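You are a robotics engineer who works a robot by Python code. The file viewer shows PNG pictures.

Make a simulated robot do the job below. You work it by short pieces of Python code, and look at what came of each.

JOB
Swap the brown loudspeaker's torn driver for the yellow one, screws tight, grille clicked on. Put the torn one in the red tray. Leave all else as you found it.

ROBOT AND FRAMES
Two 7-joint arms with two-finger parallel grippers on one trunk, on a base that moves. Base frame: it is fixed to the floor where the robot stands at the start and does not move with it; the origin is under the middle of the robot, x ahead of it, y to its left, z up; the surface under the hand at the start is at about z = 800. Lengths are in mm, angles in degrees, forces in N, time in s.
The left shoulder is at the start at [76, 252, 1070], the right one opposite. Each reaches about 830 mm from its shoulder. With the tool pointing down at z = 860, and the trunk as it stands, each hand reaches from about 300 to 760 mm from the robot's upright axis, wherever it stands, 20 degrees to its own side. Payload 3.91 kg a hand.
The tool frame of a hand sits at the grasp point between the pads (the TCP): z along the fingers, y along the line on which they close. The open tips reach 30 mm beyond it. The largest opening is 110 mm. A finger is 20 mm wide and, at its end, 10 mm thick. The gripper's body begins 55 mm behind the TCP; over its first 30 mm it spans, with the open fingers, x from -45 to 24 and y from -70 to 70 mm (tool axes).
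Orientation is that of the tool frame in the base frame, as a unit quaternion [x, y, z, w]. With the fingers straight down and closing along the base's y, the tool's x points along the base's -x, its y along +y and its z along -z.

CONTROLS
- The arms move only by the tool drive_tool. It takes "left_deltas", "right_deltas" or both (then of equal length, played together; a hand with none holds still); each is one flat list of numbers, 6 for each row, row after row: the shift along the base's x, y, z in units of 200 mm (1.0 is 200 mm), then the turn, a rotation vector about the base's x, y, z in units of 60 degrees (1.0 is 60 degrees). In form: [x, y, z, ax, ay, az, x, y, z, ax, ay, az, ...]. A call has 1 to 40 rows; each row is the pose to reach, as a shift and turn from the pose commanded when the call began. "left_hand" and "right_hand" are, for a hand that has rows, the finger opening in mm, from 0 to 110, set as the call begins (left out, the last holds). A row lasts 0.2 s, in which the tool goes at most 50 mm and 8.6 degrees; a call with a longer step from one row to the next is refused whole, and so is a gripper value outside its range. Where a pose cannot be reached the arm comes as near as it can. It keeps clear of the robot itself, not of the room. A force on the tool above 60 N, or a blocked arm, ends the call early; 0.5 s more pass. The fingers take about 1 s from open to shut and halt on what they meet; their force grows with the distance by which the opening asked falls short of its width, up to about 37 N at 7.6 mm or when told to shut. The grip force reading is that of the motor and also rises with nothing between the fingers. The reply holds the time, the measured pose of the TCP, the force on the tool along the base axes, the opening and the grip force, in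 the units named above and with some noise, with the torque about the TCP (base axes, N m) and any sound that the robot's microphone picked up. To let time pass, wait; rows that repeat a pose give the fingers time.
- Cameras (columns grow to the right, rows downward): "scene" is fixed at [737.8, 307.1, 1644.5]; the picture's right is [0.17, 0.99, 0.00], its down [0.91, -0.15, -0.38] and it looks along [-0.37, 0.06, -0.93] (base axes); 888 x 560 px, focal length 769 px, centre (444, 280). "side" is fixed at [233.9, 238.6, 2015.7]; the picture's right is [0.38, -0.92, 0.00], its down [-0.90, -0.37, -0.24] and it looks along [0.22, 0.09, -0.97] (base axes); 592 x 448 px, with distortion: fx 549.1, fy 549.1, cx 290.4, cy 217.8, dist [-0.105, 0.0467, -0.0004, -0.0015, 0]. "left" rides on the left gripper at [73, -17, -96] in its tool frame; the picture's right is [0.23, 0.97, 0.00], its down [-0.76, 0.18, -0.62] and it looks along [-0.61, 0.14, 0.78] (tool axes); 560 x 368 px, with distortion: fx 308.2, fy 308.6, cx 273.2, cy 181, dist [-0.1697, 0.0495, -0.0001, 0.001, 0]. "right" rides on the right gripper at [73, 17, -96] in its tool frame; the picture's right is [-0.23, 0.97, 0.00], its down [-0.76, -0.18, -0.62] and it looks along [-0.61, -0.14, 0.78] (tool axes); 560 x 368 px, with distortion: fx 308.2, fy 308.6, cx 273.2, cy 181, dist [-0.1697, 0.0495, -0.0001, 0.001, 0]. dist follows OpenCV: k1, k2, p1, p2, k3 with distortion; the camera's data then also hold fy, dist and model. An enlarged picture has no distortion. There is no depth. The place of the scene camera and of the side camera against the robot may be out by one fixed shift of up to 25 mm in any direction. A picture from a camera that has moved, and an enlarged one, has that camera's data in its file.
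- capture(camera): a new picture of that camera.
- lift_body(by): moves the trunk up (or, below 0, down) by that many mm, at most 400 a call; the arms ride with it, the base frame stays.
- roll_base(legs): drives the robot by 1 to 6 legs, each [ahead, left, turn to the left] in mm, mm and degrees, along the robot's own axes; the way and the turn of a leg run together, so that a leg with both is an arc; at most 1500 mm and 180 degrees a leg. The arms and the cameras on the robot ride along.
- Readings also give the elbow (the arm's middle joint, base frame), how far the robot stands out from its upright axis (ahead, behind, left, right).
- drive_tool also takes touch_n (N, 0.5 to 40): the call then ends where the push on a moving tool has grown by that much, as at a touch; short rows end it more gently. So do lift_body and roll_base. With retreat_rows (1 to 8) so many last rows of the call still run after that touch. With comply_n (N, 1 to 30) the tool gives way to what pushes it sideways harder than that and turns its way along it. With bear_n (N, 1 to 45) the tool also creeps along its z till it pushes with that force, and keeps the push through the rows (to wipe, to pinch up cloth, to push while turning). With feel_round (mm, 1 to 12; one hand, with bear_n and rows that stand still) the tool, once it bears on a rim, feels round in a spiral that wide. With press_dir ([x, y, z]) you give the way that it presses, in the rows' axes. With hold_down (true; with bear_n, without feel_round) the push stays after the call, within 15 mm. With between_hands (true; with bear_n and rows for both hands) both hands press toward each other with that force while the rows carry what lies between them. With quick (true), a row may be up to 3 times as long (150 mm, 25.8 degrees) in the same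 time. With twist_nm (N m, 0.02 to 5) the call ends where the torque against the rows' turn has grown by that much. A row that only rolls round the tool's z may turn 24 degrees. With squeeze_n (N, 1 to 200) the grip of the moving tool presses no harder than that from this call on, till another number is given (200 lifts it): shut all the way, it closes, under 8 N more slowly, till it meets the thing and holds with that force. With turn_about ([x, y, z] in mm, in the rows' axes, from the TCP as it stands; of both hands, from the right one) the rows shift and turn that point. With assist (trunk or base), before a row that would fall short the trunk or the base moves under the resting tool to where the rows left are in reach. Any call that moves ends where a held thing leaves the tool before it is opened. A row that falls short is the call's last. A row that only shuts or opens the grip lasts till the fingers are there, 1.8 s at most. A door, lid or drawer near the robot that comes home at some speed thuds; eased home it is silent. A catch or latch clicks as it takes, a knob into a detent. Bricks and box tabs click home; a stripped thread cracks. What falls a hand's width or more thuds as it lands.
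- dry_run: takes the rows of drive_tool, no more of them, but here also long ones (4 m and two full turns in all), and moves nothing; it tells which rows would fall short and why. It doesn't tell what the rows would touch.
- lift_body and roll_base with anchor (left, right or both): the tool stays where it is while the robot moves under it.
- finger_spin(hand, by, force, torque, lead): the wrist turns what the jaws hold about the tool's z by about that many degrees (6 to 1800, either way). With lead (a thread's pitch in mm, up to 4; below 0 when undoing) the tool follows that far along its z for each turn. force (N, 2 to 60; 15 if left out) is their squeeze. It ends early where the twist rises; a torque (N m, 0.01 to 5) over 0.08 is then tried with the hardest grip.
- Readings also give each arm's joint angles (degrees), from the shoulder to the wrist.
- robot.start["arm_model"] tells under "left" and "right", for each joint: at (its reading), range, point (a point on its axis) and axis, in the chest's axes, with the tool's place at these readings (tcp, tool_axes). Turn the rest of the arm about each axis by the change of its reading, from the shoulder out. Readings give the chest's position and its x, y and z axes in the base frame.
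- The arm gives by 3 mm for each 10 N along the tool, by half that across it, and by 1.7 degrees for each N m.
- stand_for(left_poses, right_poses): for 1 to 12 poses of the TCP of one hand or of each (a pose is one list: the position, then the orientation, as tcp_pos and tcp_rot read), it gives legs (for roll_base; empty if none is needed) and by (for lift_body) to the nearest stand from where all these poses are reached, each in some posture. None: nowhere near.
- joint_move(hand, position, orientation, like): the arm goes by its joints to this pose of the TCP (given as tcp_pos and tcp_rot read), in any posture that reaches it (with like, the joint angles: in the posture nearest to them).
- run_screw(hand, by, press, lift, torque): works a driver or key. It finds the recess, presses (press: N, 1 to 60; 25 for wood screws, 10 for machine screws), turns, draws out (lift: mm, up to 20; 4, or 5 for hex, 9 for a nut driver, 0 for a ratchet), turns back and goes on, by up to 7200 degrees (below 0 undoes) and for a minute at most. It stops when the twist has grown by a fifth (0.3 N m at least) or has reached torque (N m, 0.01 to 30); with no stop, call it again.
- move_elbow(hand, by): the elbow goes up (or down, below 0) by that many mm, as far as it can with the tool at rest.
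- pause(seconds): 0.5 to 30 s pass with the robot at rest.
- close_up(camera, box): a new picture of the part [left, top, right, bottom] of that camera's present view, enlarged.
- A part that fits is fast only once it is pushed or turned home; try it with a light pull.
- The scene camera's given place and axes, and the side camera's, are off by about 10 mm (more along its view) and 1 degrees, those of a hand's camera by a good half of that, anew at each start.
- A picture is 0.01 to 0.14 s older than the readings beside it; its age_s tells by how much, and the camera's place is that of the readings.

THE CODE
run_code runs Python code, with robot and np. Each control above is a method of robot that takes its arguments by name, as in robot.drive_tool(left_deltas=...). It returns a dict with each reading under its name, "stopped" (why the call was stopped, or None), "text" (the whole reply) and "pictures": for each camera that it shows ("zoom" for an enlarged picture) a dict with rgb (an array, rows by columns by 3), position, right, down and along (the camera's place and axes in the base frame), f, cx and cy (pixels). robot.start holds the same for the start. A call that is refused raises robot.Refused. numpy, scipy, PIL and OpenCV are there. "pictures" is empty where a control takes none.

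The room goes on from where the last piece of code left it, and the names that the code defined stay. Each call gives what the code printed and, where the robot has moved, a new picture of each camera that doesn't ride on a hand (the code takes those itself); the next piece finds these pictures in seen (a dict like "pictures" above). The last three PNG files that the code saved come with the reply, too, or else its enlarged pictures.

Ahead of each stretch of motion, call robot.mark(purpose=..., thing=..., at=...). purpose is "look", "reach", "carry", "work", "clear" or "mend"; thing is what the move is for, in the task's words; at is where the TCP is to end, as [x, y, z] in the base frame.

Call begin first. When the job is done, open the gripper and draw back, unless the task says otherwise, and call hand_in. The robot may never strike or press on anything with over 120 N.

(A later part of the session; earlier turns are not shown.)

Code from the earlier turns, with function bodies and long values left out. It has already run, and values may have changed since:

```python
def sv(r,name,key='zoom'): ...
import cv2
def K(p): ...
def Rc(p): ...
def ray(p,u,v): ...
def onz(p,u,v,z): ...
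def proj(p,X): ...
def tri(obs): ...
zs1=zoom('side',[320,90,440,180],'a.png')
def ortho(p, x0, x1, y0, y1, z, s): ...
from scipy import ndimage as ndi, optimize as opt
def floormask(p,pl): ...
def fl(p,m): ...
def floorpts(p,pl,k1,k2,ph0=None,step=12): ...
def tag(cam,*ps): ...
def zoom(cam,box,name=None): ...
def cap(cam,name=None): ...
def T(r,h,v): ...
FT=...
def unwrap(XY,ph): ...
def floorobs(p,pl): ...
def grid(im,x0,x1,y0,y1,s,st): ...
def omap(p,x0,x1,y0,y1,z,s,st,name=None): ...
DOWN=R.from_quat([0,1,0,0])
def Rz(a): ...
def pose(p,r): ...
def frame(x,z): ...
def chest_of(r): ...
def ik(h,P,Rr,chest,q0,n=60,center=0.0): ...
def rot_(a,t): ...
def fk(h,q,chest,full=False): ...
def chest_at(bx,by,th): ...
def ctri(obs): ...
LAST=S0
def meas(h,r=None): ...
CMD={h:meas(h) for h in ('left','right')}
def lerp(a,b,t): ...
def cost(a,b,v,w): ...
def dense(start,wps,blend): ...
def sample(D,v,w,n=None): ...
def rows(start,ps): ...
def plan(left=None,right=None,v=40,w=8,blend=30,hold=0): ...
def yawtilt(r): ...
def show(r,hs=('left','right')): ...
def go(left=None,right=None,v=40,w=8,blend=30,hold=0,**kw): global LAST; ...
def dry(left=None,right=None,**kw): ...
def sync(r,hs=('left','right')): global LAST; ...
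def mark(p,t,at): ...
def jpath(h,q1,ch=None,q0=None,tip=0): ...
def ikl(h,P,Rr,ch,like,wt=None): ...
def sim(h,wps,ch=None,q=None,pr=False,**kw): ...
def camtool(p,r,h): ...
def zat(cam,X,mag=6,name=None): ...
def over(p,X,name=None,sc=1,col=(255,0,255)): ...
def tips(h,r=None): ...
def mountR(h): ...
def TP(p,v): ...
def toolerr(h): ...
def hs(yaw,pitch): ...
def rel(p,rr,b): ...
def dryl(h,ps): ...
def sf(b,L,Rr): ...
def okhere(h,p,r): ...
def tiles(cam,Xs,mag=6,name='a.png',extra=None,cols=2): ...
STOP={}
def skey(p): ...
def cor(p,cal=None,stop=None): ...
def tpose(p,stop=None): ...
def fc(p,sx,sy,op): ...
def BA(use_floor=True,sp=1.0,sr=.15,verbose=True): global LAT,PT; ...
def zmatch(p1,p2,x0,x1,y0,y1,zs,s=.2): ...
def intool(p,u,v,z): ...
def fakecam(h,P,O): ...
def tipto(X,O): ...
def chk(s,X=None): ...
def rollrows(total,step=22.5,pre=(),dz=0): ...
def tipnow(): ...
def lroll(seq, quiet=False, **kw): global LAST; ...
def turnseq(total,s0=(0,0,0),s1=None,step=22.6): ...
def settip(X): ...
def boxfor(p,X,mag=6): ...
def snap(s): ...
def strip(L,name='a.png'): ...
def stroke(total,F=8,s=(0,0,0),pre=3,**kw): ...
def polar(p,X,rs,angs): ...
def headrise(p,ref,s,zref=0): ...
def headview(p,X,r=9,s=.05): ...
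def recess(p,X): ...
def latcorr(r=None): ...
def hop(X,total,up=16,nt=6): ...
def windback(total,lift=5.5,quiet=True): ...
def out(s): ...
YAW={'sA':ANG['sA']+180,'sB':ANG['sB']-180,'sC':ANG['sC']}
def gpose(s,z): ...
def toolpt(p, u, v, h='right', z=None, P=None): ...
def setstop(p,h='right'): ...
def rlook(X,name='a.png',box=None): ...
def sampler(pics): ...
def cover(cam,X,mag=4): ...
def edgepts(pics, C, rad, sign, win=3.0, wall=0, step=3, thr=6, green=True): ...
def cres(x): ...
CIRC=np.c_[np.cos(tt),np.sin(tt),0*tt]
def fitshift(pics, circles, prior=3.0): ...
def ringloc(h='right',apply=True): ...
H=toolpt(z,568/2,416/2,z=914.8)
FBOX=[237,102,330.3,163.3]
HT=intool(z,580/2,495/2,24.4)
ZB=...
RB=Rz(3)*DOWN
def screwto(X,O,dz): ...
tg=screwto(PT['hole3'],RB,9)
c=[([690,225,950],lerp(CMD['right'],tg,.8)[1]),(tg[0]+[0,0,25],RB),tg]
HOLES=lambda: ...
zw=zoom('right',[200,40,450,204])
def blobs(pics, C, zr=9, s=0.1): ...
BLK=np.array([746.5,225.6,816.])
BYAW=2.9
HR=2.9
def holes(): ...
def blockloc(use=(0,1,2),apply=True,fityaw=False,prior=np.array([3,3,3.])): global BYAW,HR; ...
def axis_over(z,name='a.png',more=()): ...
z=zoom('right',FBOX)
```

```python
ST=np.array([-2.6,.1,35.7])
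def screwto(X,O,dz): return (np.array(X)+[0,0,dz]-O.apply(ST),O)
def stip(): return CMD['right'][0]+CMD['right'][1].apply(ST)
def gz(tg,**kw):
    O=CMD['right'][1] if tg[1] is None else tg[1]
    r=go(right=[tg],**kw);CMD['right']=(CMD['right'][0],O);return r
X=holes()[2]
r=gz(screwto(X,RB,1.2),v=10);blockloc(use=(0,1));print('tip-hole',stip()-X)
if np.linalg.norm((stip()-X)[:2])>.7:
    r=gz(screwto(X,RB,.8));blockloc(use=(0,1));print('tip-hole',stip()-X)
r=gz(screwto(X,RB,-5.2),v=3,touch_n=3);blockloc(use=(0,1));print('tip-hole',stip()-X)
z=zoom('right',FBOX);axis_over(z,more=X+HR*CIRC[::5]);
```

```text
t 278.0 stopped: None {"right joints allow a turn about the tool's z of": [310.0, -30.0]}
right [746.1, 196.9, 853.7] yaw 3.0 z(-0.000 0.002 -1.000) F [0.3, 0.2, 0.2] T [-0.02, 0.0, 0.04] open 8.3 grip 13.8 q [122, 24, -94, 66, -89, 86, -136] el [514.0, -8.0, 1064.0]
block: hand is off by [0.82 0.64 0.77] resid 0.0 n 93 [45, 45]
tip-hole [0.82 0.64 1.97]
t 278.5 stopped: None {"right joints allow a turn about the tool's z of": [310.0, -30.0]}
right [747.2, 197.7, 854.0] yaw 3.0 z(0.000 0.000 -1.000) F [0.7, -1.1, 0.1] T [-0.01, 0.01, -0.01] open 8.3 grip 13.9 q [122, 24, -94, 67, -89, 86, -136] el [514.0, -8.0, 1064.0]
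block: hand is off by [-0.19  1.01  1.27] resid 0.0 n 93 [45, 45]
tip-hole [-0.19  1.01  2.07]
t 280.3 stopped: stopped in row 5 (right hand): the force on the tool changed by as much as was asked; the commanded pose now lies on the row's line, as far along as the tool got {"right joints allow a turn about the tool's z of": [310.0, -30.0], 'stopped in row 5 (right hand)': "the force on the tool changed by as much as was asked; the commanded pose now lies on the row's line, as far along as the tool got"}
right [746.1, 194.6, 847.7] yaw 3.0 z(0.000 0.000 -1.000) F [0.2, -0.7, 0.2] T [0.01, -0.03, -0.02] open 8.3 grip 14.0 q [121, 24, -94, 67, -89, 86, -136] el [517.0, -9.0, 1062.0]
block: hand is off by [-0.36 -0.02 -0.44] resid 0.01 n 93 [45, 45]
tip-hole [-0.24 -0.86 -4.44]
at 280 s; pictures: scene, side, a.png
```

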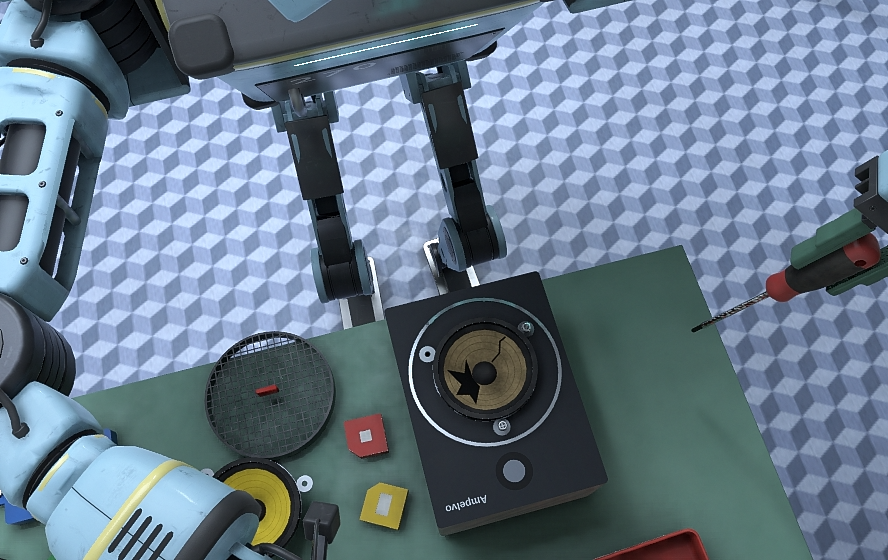

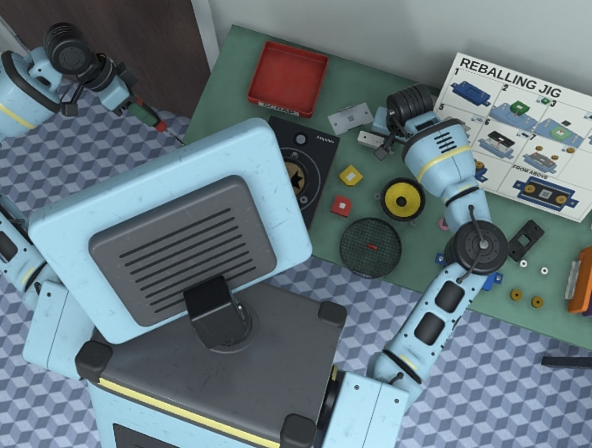

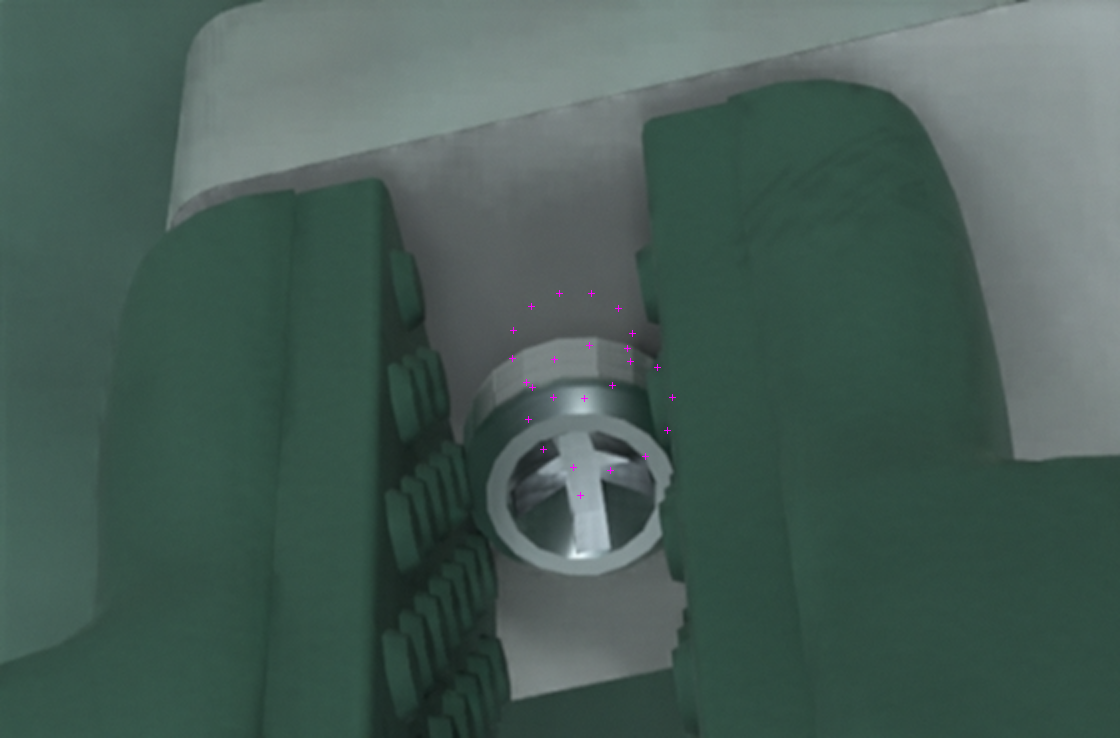

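```python
mark('clear','screw',CMD['right'][0]+[0,0,30])
r=gz((CMD['right'][0],None),right_hand=18)
zz=zoom('right',FBOX,'b.png')
CMD['right']=(CMD['right'][0]+[0,.4,0],CMD['right'][1])
mark('reach','screw',gpose('sC',939.2)[0])
P=CMD['right'][0]
c=[(P+[0,0,35],RB),([700,250,975],RB),gpose('sC',975),gpose('sC',950)]
a_,PS=plan(right=c,blend=25);print(np.array([p for p,o in PS['right']]).round())
r=go(right=c,blend=25)
ringloc()
z=rlook([PT['sC']+[0,0,3.7]])
```

```text
t 280.9 stopped: None {'left_mean force': [0.16, -0.27, -0.34], 'right_mean force': [0.47, -0.08, -0.21], "right joints allow a turn about the tool's z of": [310.0, -30.0]}
right [746.1, 194.7, 847.7] yaw 3.0 z(0.000 0.000 -1.000) F [0.4, 0.6, 0.0] T [0.01, 0.01, -0.01] open 18.5 grip 0.1 q [121, 24, -94, 67, -89, 86, -136] el [517.0, -9.0, 1062.0]
[[746. 195. 862.]
 [741. 200. 889.]
 [728. 217. 919.]
 [714. 234. 947.]
 [697. 254. 971.]
 [676. 283. 975.]
 [655. 312. 975.]
 [634. 341. 975.]
 [616. 366. 974.]
 [609. 377. 960.]
 [609. 377. 950.]]
t 283.6 stopped: None {"right joints allow a turn about the tool's z of": [310.0, -60.0]}
right [611.0, 377.3, 948.8] yaw 4.0 z(0.004 -0.002 -1.000) F [-0.2, -0.8, -0.6] T [-0.01, -0.01, 0.0] open 18.5 grip 0.0 q [131, 8, -89, 82, -82, 93, -105] el [523.0, 85.0, 1120.0]
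ring: hand is off by [ 1.49 -0.2  -1.77] resid 0.04 n 54
at 284 s; pictures: scene, side, b.png, a.png
```

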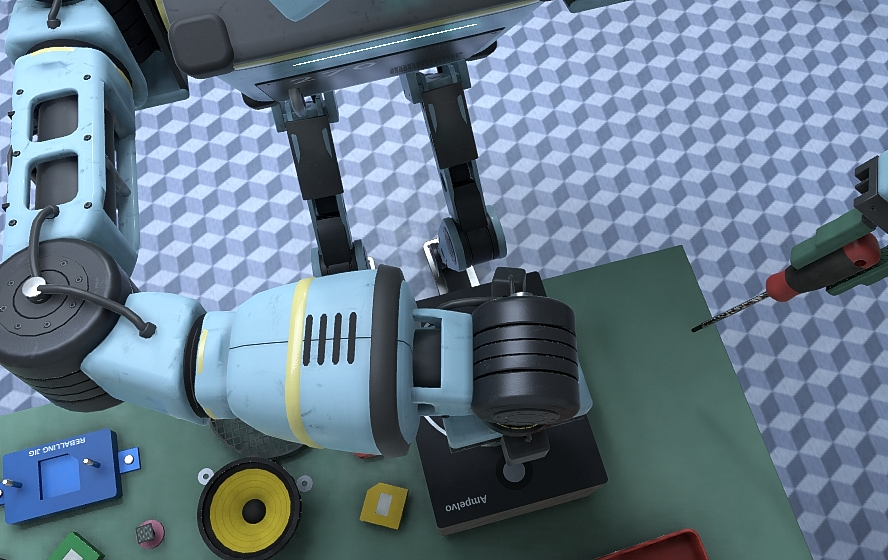

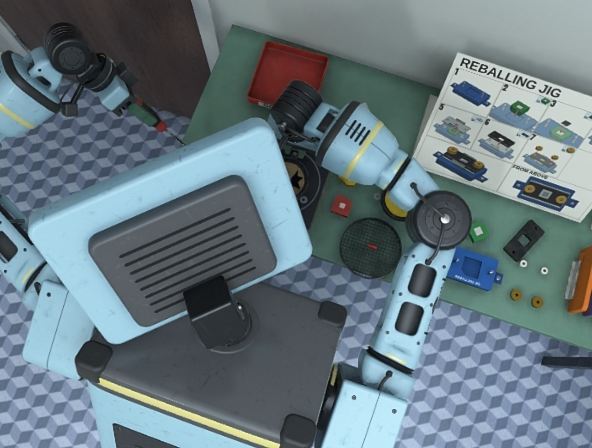

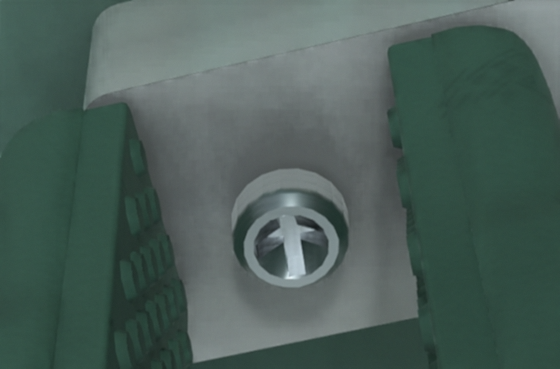

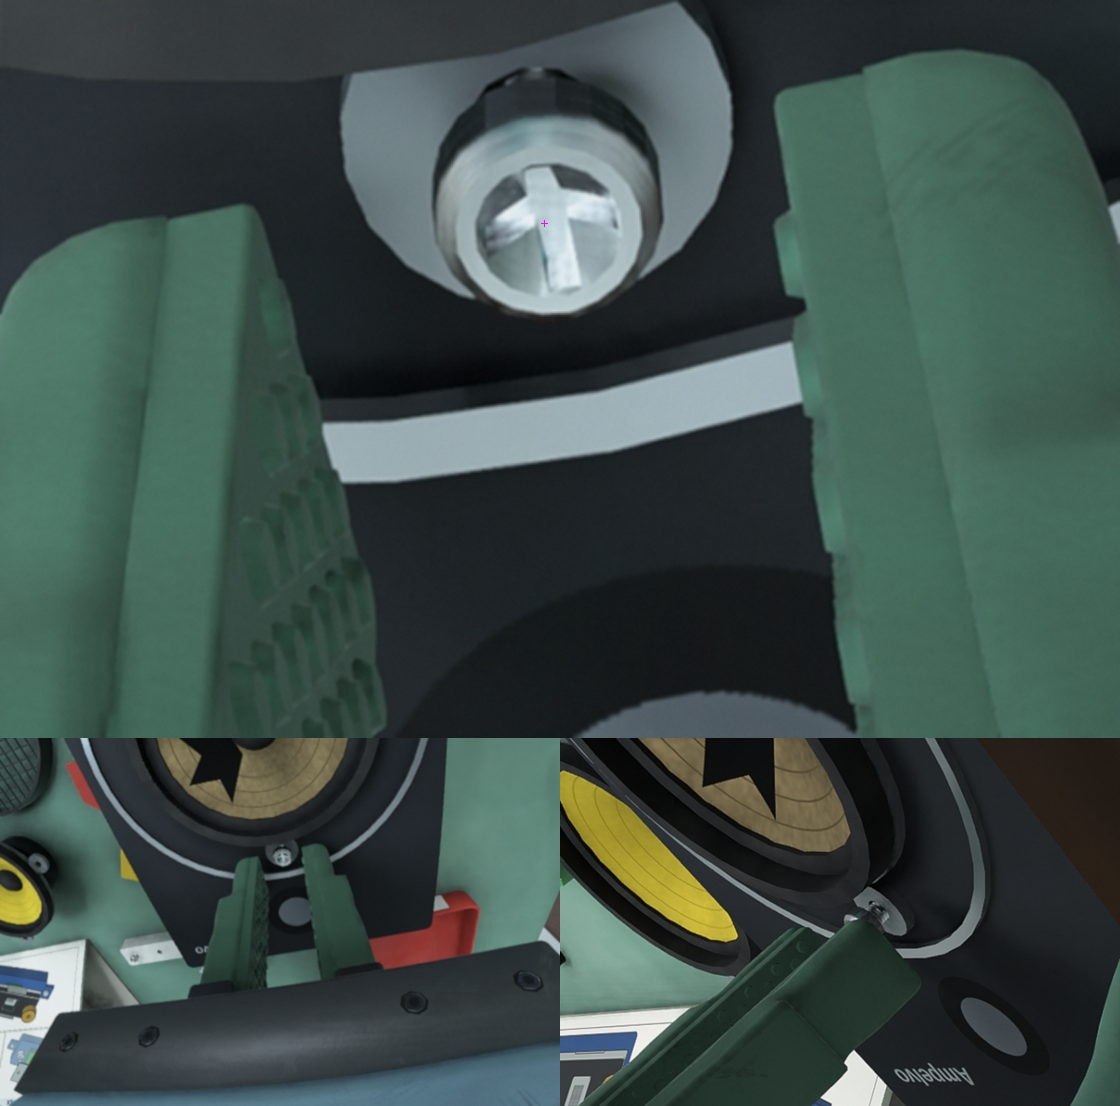

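```python
def fixrot(h='right',g=.7):
    p=cap(h);STOP.pop(skey(p),None);O=tpose(p)[1];CMD[h]=(CMD[h][0],lerp(CMD[h],(CMD[h][0],O),g)[1])
fixrot();ringloc();setstop(z)
H=toolpt(z,550/2,230/2,z=914.8);print(H-PT['sC'])
def pinch(G,O,H,loc):
    r=go(right=[(G,O)],v=10);loc()
    e=CMD['right'][1].inv().apply(H-CMD['right'][0]);print('head in tool',e)
    P=CMD['right'][0]+(CMD['right'][1].apply([0,e[1]*.7,0]) if abs(e[1])>.5 else 0)
    r=go(right=[(P,None)],right_hand=0,squeeze_n=15);loc()
    e=CMD['right'][1].inv().apply(H-CMD['right'][0]);print('head in tool',e);return e
G=H+3*out('sC');G[2]=939.3
e=pinch(G,Rz(YAW['sC'])*DOWN,H,ringloc)
z=rlook([H])
```

```text
ring: hand is off by [-0.1   0.14  0.07] resid 0.05 n 54
[0.31 0.3  3.77]
t 284.4 stopped: None {"right joints allow a turn about the tool's z of": [280.0, -60.0]}
right [607.4, 377.9, 941.6] yaw 4.0 z(0.004 -0.002 -1.000) F [0.1, -0.5, 0.1] T [-0.02, 0.04, 0.03] open 18.5 grip 0.0 q [130, 8, -90, 83, -82, 92, -104] el [525.0, 81.0, 1117.0]
ring: hand is off by [-1.07  0.07  0.69] resid 0.04 n 56
head in tool [ 1.94 -0.15 25.19]
t 285.4 stopped: None {'left_mean force': [-0.08, 0.09, -0.65], 'right_mean force': [0.27, -0.69, 0.1], "right joints allow a turn about the tool's z of": [280.0, -60.0]}
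right [607.6, 377.6, 941.5] yaw 4.0 z(0.004 -0.002 -1.000) F [-0.4, 0.9, 0.8] T [0.0, 0.03, 0.02] open 8.0 grip 13.3 q [130, 8, -90, 83, -82, 92, -104] el [525.0, 81.0, 1117.0]
ring: hand is off by [ 0.19 -0.33 -0.07] resid 0.05 n 54
head in tool [ 2.11  0.19 25.12]
at 285 s; pictures: scene, side, a.png
```

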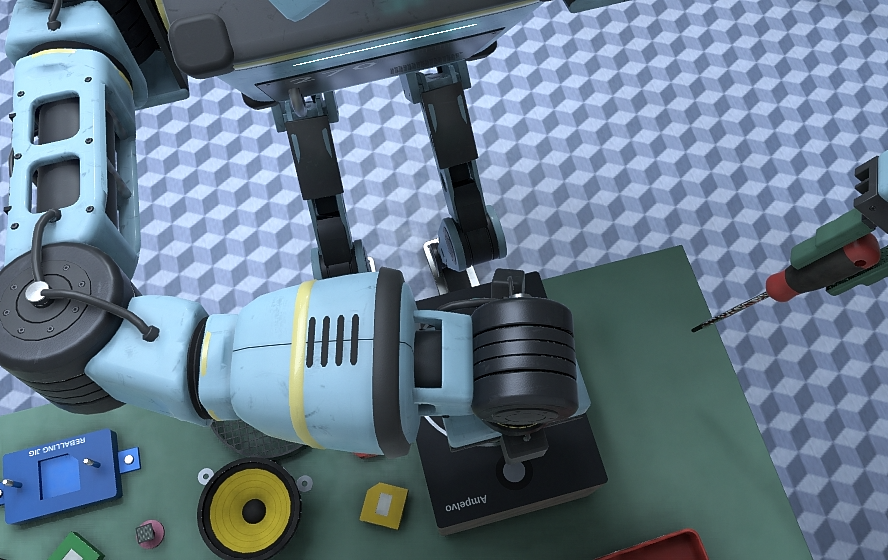

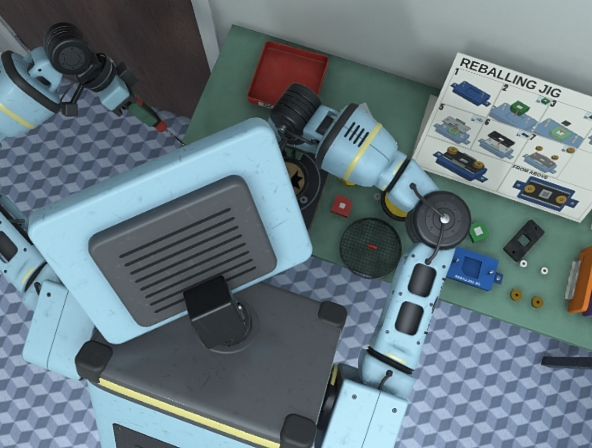

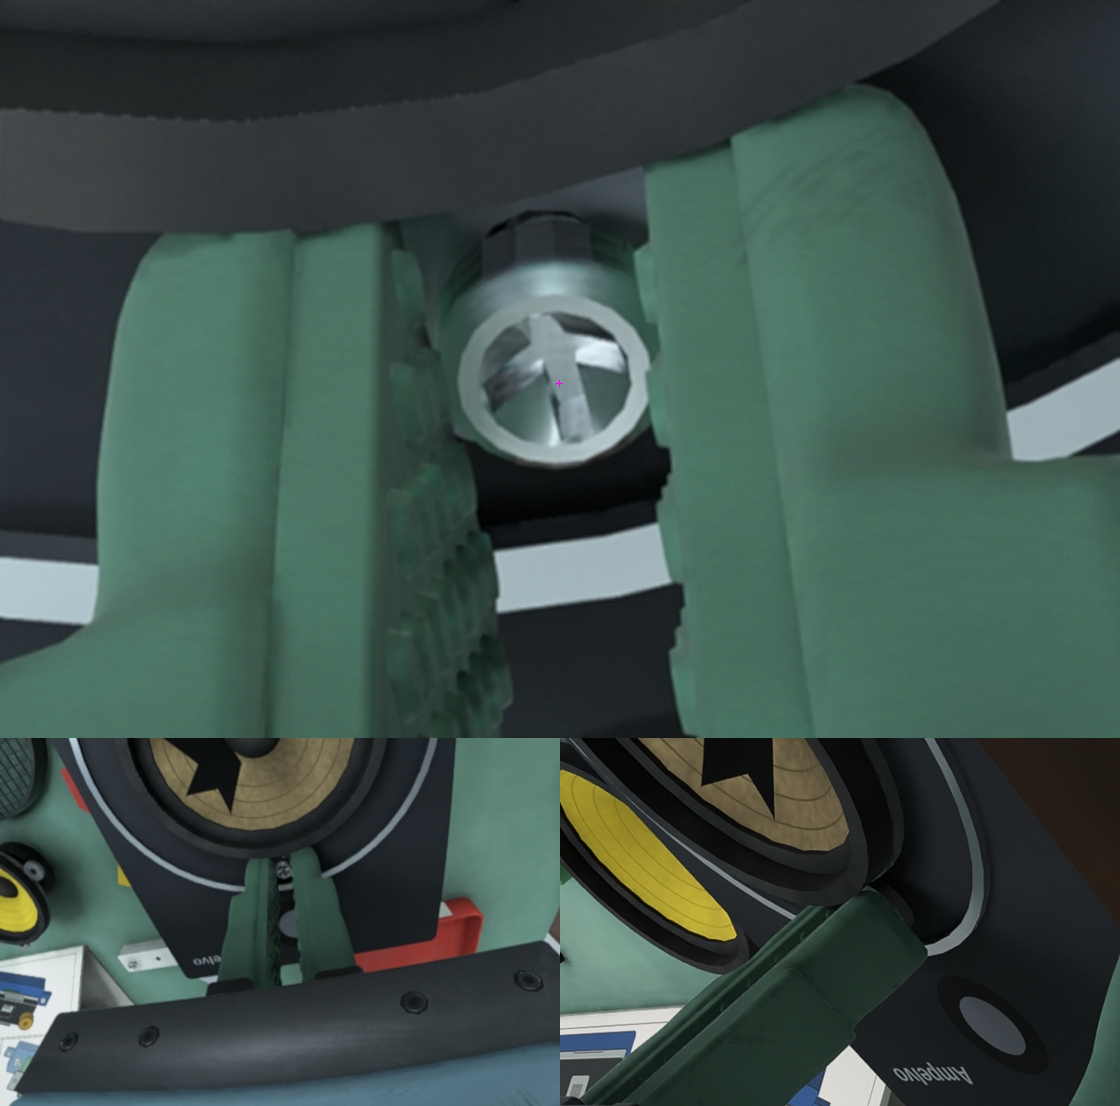

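```python
HT=intool(z,554/2,380/2,25.1);print(HT)
mark('carry','screw',[748,226,848])
r=go(right=[(CMD['right'][0]+[0,0,8],None)],v=6,touch_n=5)
assert not r['stopped']
ST=HT+[.1,0,11.3];X=holes()[1]
tg=screwto(X,RB,7)
c=[(CMD['right'][0]+[0,0,25],None),([735,240,965],RB),(tg[0]+[0,0,40],RB),tg]
r=go(right=c,blend=30)
fixrot();blockloc(use=(0,1));print('tip-hole',stip()-X)
z=zoom('right',FBOX);axis_over(z,more=X+HR*CIRC[::5]);
zw=zoom('right',[170,40,420,204]);omap(zw,720,775,170,285,816,.1,5,'b.png');
```

```text
[ 2.29  0.04 25.1 ]
t 286.6 stopped: None {"right joints allow a turn about the tool's z of": [300.0, -60.0]}
right [607.5, 378.3, 948.0] yaw 4.0 z(0.004 -0.002 -1.000) F [-0.6, -0.2, 0.2] T [0.01, -0.01, 0.03] open 8.0 grip 13.4 q [131, 8, -89, 83, -82, 93, -105] el [521.0, 86.0, 1118.0]
t 289.0 stopped: None {"right joints allow a turn about the tool's z of": [310.0, -30.0]}
right [750.9, 227.4, 859.3] yaw 3.1 z(0.002 -0.002 -1.000) F [-0.4, -0.2, 0.8] T [0.0, -0.02, 0.0] open 8.0 grip 13.6 q [121, 19, -92, 62, -90, 88, -136] el [522.0, 24.0, 1062.0]
block: hand is off by [1.95 0.97 0.29] resid 0.0 n 93 [45, 45]
tip-hole [1.99 0.92 7.29]
at 289 s; pictures: scene, side, a.png, b.png
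```

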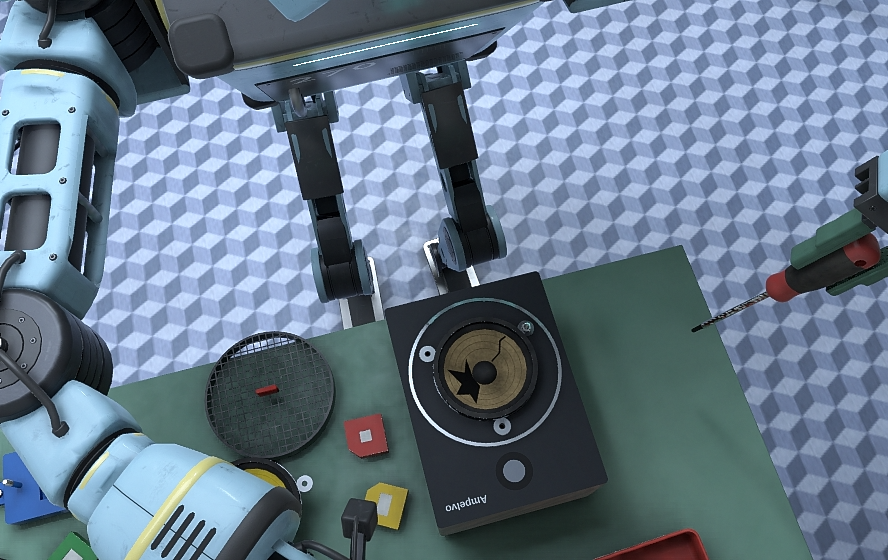

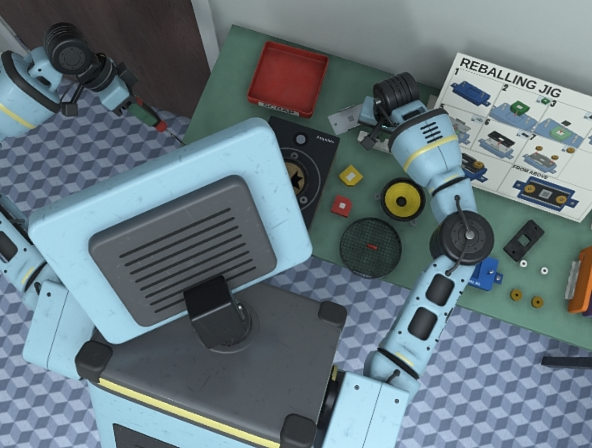

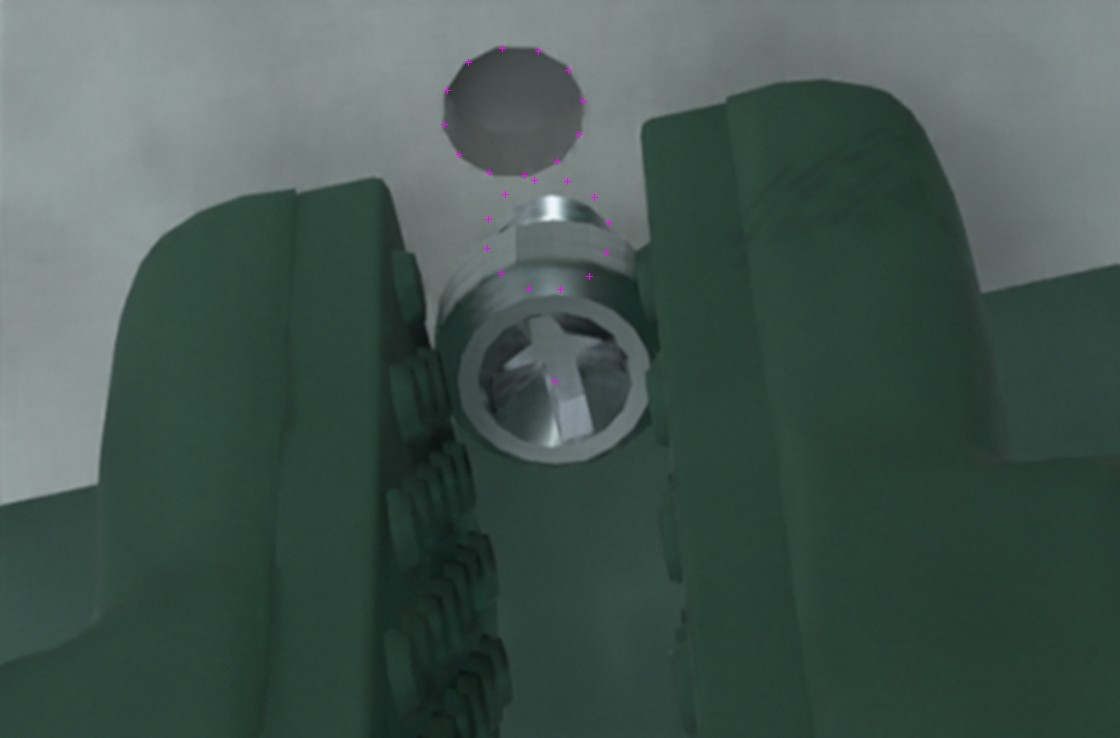

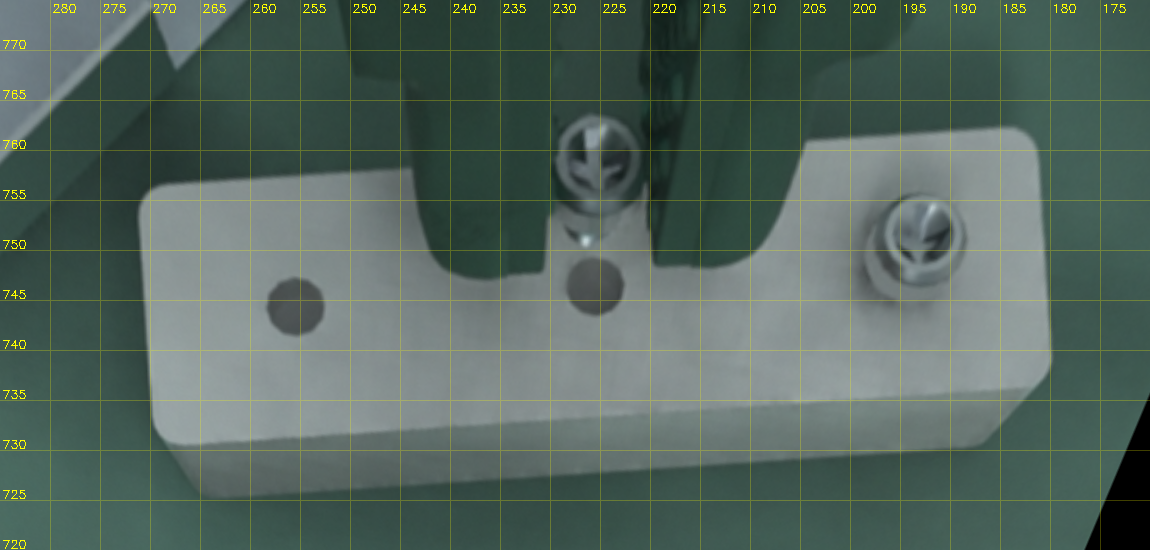

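```python
def blockloc2(gain=1.0):
    p=cap('right');setstop(p);Mb=Rz(BYAW);tot=np.zeros(3)
    segs=[(BLK+Mb.apply([13,y,0]),Mb.apply([1,0,0])) for y in np.arange(-41,41.1,2)]+[(BLK+Mb.apply([x,45*s,0]),Mb.apply([0,s,0])) for x in np.arange(-9,9.1,1) for s in (-1,1)]
    pics=cover('right',np.array([a for a,n in segs]),5);f_=None
    for win in (4,1.2):
        f=sampler(pics);E=[];rs=np.arange(-win,win,.05);cp=cor(p)['position'];P,O=tpose(p)
        for a,n in segs:
            t=O.inv().apply(a-P)
            if abs(t[1])<LAST['right_opening']/2+16 and t[0]<16: continue
            if (cp-a)@n>0: continue
            c=f(a+rs[:,None]*n)
            if np.isnan(c).any(): continue
            g=-ndi.gaussian_filter1d(c[:,0],4,order=1)*20;i=np.argmax(g[5:-5])+5
            if g[i]>25: E.append((a+rs[i]*n,a,n))
        Ee,A_,N=[np.array(x) for x in zip(*E)]
        def res(d):
            v=Ee-cp;X=cp+d+v*((BLK[2]-cp[2]-d[2])/v[:,2:3]);return np.r_[((X-A_)*N).sum(1),(d+tot)*[.05,.05,.15]]
        s=opt.least_squares(res,np.zeros(3),loss='soft_l1',f_scale=.15);STOP[skey(p)][:3]+=s.x;tot+=s.x
    print('block edges: off by',tot,'resid',round(np.median(abs(s.fun)),2),'n',len(E),'ends',[(N@Mb.apply([0,k,0])>.5).sum() for k in (-1,1)])
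    CMD['right']=(CMD['right'][0]+tot*gain,CMD['right'][1]);return tot
blockloc2(0)
r=gz(screwto(X,RB,1.0),v=10);d=blockloc2(.7);print('tip-hole',stip()-X+.3*d)
r=gz(screwto(X,RB,-4.6),v=3,touch_n=3);blockloc2();print('tip-hole',stip()-X)
z=zoom('right',FBOX);axis_over(z,more=X+HR*CIRC[::5]);
```

```text
block edges: off by [ 0.1   0.   -0.21] resid 0.0 n 59 ends [np.int64(19), np.int64(19)]
t 289.8 stopped: None {"right joints allow a turn about the tool's z of": [310.0, -30.0]}
right [749.2, 227.6, 853.5] yaw 2.6 z(0.000 -0.002 -1.000) F [0.6, 0.6, 0.7] T [0.02, -0.01, 0.0] open 8.0 grip 13.6 q [122, 19, -94, 63, -88, 86, -134] el [523.0, 21.0, 1066.0]
block edges: off by [-0.87  0.21 -0.29] resid 0.05 n 59 ends [np.int64(19), np.int64(19)]
tip-hole [-0.87  0.21  0.71]
t 290.9 stopped: stopped in row 3 (right hand): the force on the tool changed by as much as was asked; the commanded pose now lies on the row's line, as far along as the tool got {"right joints allow a turn about the tool's z of": [310.0, -30.0], 'stopped in row 3 (right hand)': "the force on the tool changed by as much as was asked; the commanded pose now lies on the row's line, as far along as the tool got"}
right [747.4, 226.3, 851.6] yaw 2.6 z(-0.002 -0.002 -1.000) F [0.1, 0.4, 0.8] T [0.01, 0.01, -0.02] open 8.0 grip 13.7 q [122, 19, -94, 63, -88, 86, -134] el [521.0, 17.0, 1062.0]
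block edges: off by [-0.35 -1.07  0.12] resid 0.04 n 58 ends [np.int64(19), np.int64(19)]
tip-hole [-1.83 -0.46 -0.68]
at 291 s; pictures: scene, side, a.png
```

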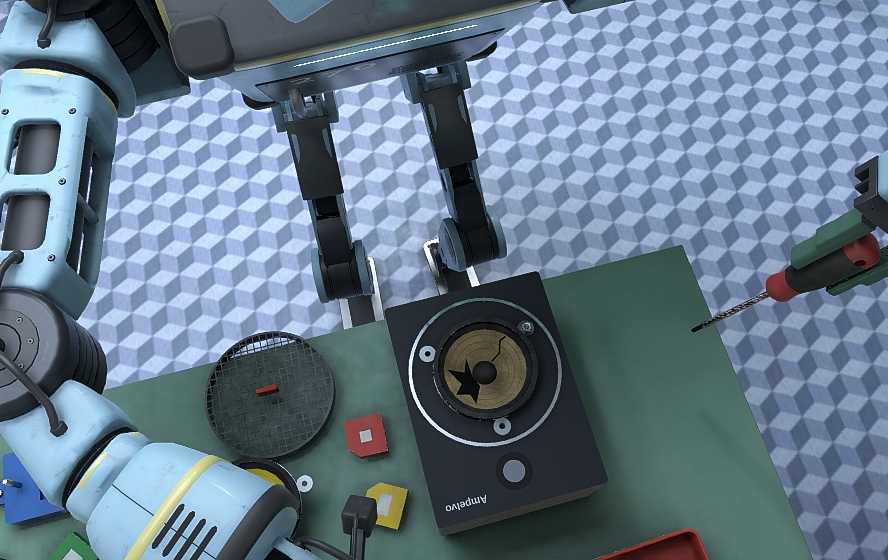

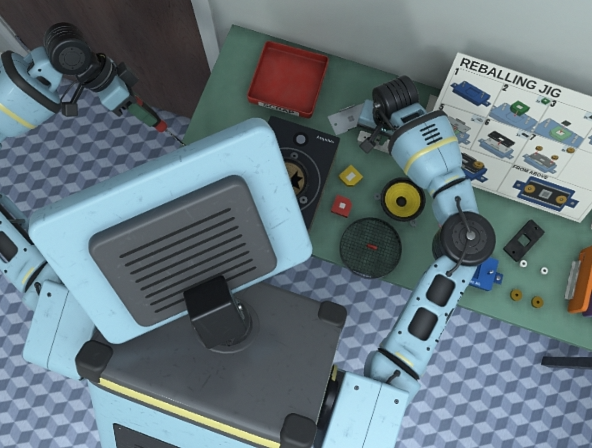

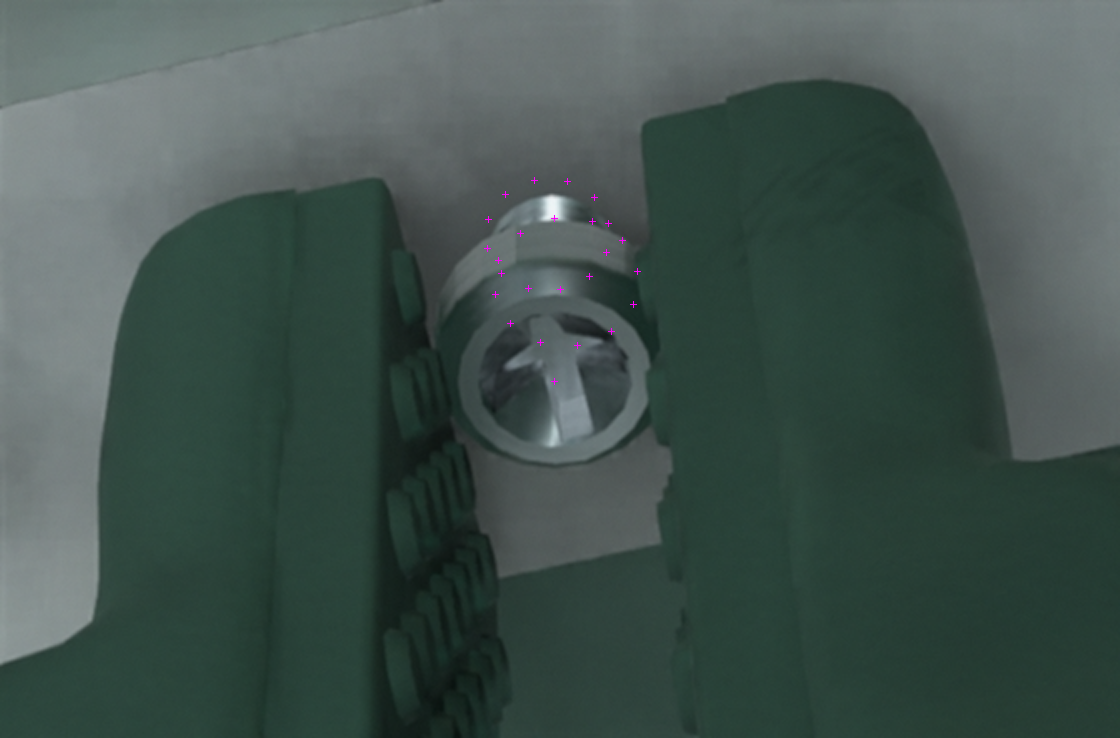

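```python
ST=HT+[.1,0,10.5]
def slidein(X,loc,F=3,n=3,tail=3):
    global LAST
    d=X-stip();d[2]=0
    rw=[float(x) for i in list(range(1,n+1))+[n]*tail for x in np.r_[d*i/n/200,0,0,0]]
    r=robot.drive_tool(right_deltas=rw,bear_n=F);z0=LAST['right_tcp_pos'][2];LAST=r;show(r,['right'])
    CMD['right']=(CMD['right'][0]+d+[0,0,r['right_tcp_pos'][2]-z0],CMD['right'][1]);loc();print('tip-hole',stip()-X);return r
r=slidein(X,blockloc2)
z=zoom('right',FBOX);axis_over(z,more=X+HR*CIRC[::5]);
```

```text
t 292.2 stopped: None {'left_mean force': [-0.15, -0.13, -0.83], 'right_mean force': [0.31, 0.06, 1.56], "right joints allow a turn about the tool's z of": [310.0, -30.0]}
right [749.6, 227.7, 848.3] yaw 2.6 z(0.000 -0.002 -1.000) F [-0.7, -0.2, 4.0] T [-0.01, 0.0, 0.02] open 8.0 grip 13.4 q [121, 19, -94, 62, -89, 86, -135] el [526.0, 20.0, 1060.0]
block edges: off by [-0.04  0.72 -0.68] resid 0.05 n 57 ends [np.int64(19), np.int64(19)]
tip-hole [-0.04  0.72 -3.86]
at 292 s; pictures: scene, side, a.png
```

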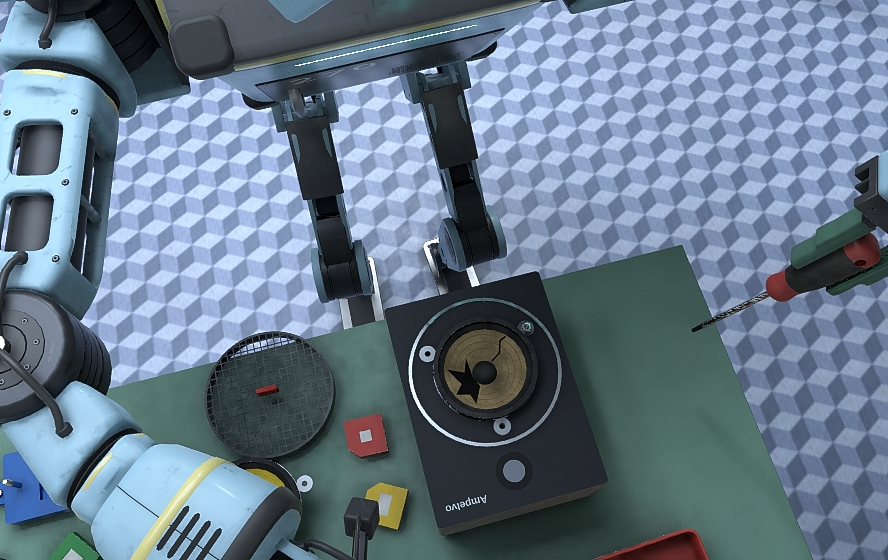

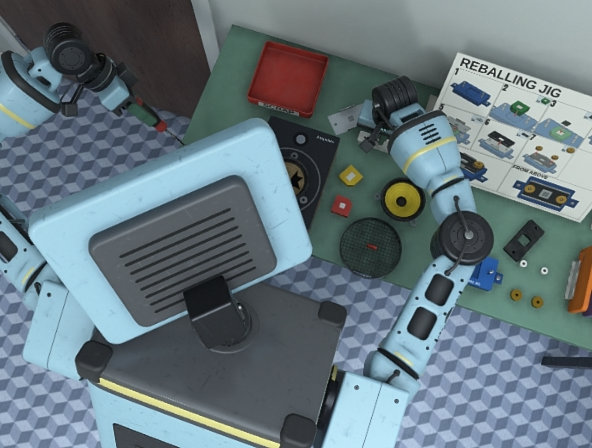

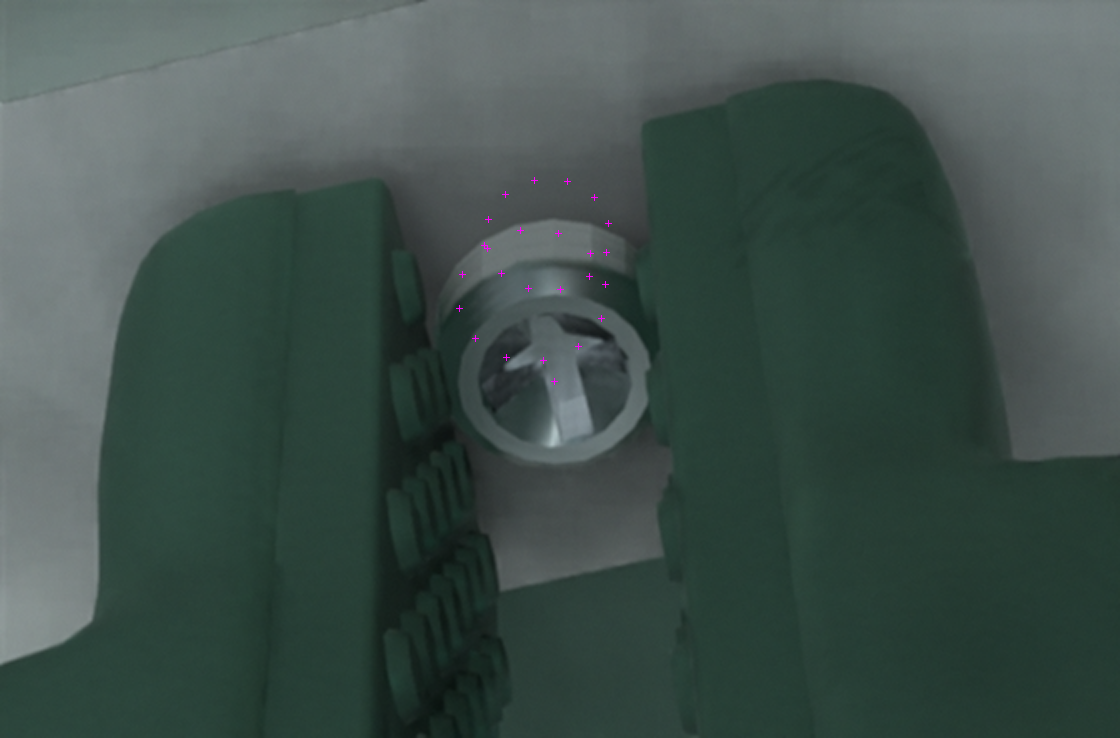

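```python
mark('clear','screw',CMD['right'][0]+[0,0,30])
r=gz((CMD['right'][0]+[0,0,1],None),right_hand=18)
zz=zoom('right',FBOX,'b.png')
mark('reach','screw',gpose('sB',939.2)[0])
P=CMD['right'][0]
c=[(P+[0,0,35],RB),([700,265,975],Rz(-15)*DOWN),gpose('sB',975),gpose('sB',951)]
dry(right=c,blend=25)
r=go(right=c,blend=25)
fixrot();ringloc()
z=rlook([PT['sB']+[0,0,3.7]])
```

```text
t 292.9 stopped: None {"right joints allow a turn about the tool's z of": [310.0, -30.0]}
right [750.2, 225.7, 847.2] yaw 2.6 z(0.000 -0.002 -1.000) F [0.4, -0.2, 0.4] T [0.0, -0.03, -0.01] open 18.3 grip 0.0 q [121, 19, -94, 63, -89, 86, -135] el [521.0, 20.0, 1060.0]
rows 13 every row is in reach
t 296.0 stopped: None {"right joints allow a turn about the tool's z of": [220.0, -140.0]}
right [514.7, 422.7, 948.4] yaw -56.1 z(-0.005 0.003 -1.000) F [-0.7, 0.6, -0.3] T [0.01, -0.02, 0.01] open 18.3 grip 0.1 q [135, 3, -91, 94, -77, 88, -29] el [516.0, 115.0, 1140.0]
ring: hand is off by [-0.03 -0.6  -4.17] resid 0.05 n 79
at 296 s; pictures: scene, side, b.png, a.png
```

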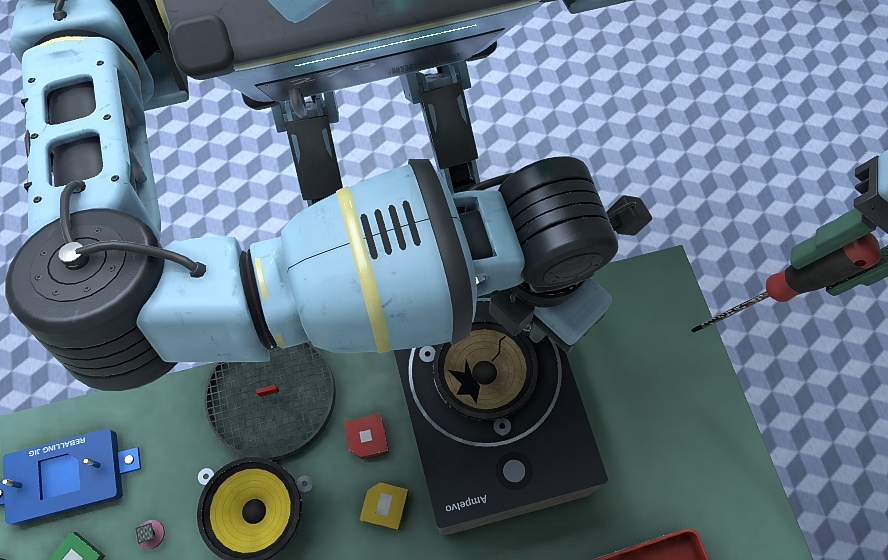

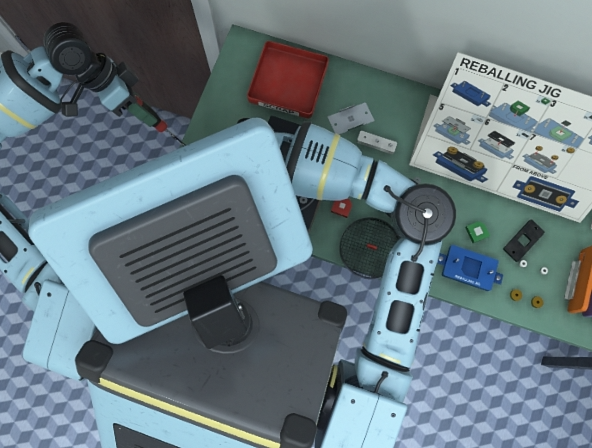

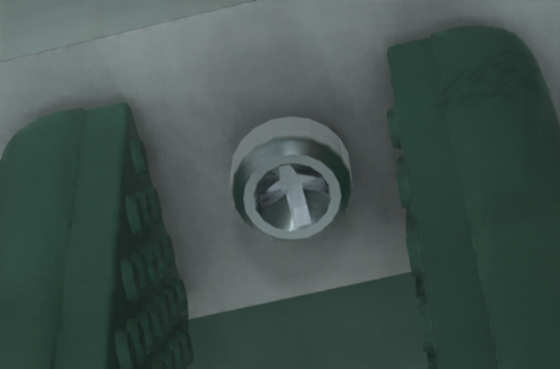

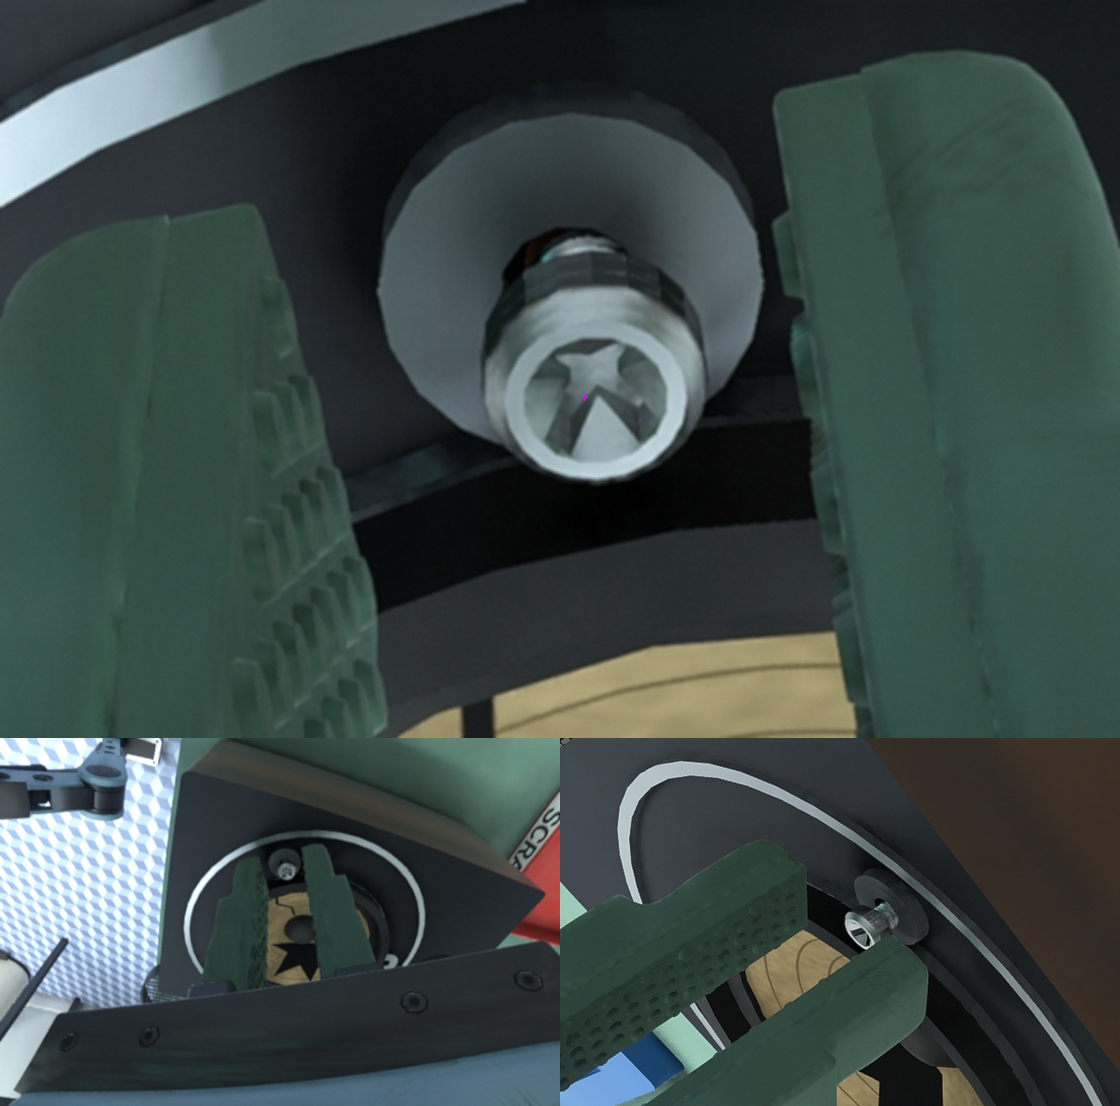

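```python
H=toolpt(z,595/2,400/2,z=914.8);print(H-PT['sB'],'ear',toolpt(z,571/2,281/2,z=906.9)-PT['sB'])
G=H+3*out('sB');G[2]=939.6
e=pinch(G,Rz(YAW['sB'])*DOWN,H,ringloc)
z=zoom('right',FBOX,'b.png')
mark('carry','screw',[742,256,848])
r=go(right=[(CMD['right'][0]+[0,0,8],None)],v=6,touch_n=5)
assert not r['stopped'] and r['right_opening']>7
HT=np.array([e[0],0,e[2]]);ST=HT+[0,0,10.5];X=holes()[0]
RB1=Rz(14)*DOWN
tg=screwto(X,RB1,7)
c=[(CMD['right'][0]+[0,0,28],None),([735,265,972],RB1),(tg[0]+[0,0,40],RB1),tg]
r=go(right=c,blend=30)
fixrot();blockloc2();print('tip-hole',stip()-X)
z=zoom('right',FBOX);axis_over(z,more=X+HR*CIRC[::5]);cap('right','c.png');
```

```text
[ 0.5  -0.04  3.57] ear [-0.59  0.68 -4.33]
t 296.7 stopped: None {"right joints allow a turn about the tool's z of": [220.0, -140.0]}
right [515.2, 423.3, 941.3] yaw -55.8 z(0.006 0.003 -1.000) F [0.8, 1.0, -0.3] T [0.02, -0.01, 0.01] open 18.3 grip 0.1 q [134, 3, -92, 95, -78, 88, -28] el [516.0, 113.0, 1137.0]
ring: hand is off by [-0.74  0.19  1.18] resid 0.05 n 71
head in tool [-3.57  0.51 25.98]
t 297.7 stopped: None {"right joints allow a turn about the tool's z of": [220.0, -140.0]}
right [515.3, 423.4, 943.9] yaw -55.8 z(0.005 0.002 -1.000) F [-1.7, -1.4, -0.3] T [-0.04, 0.01, 0.0] open 8.2 grip 13.5 q [134, 3, -92, 94, -78, 88, -28] el [518.0, 115.0, 1137.0]
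ring: hand is off by [0.21 0.28 0.13] resid 0.05 n 74
head in tool [-3.68 -0.17 26.11]
t 299.0 stopped: None {"right joints allow a turn about the tool's z of": [220.0, -140.0]}
right [517.2, 424.9, 950.7] yaw -55.8 z(0.005 0.002 -1.000) F [0.2, -0.3, -0.1] T [0.0, -0.03, 0.03] open 8.2 grip 13.6 q [135, 2, -91, 94, -78, 89, -29] el [513.0, 115.0, 1140.0]
t 302.2 stopped: None {"right joints allow a turn about the tool's z of": [310.0, -20.0]}
right [742.0, 253.3, 861.8] yaw 13.9 z(-0.000 0.002 -1.000) F [-0.3, -0.1, -0.1] T [0.04, 0.02, 0.0] open 8.2 grip 13.4 q [121, 16, -91, 62, -90, 88, -143] el [525.0, 36.0, 1058.0]
block edges: off by [ 2.17 -2.94  0.24] resid 0.01 n 43 ends [np.int64(19), np.int64(0)]
tip-hole [ 2.19 -2.82  7.24]
at 302 s; pictures: scene, side, b.png, a.png, c.png
```

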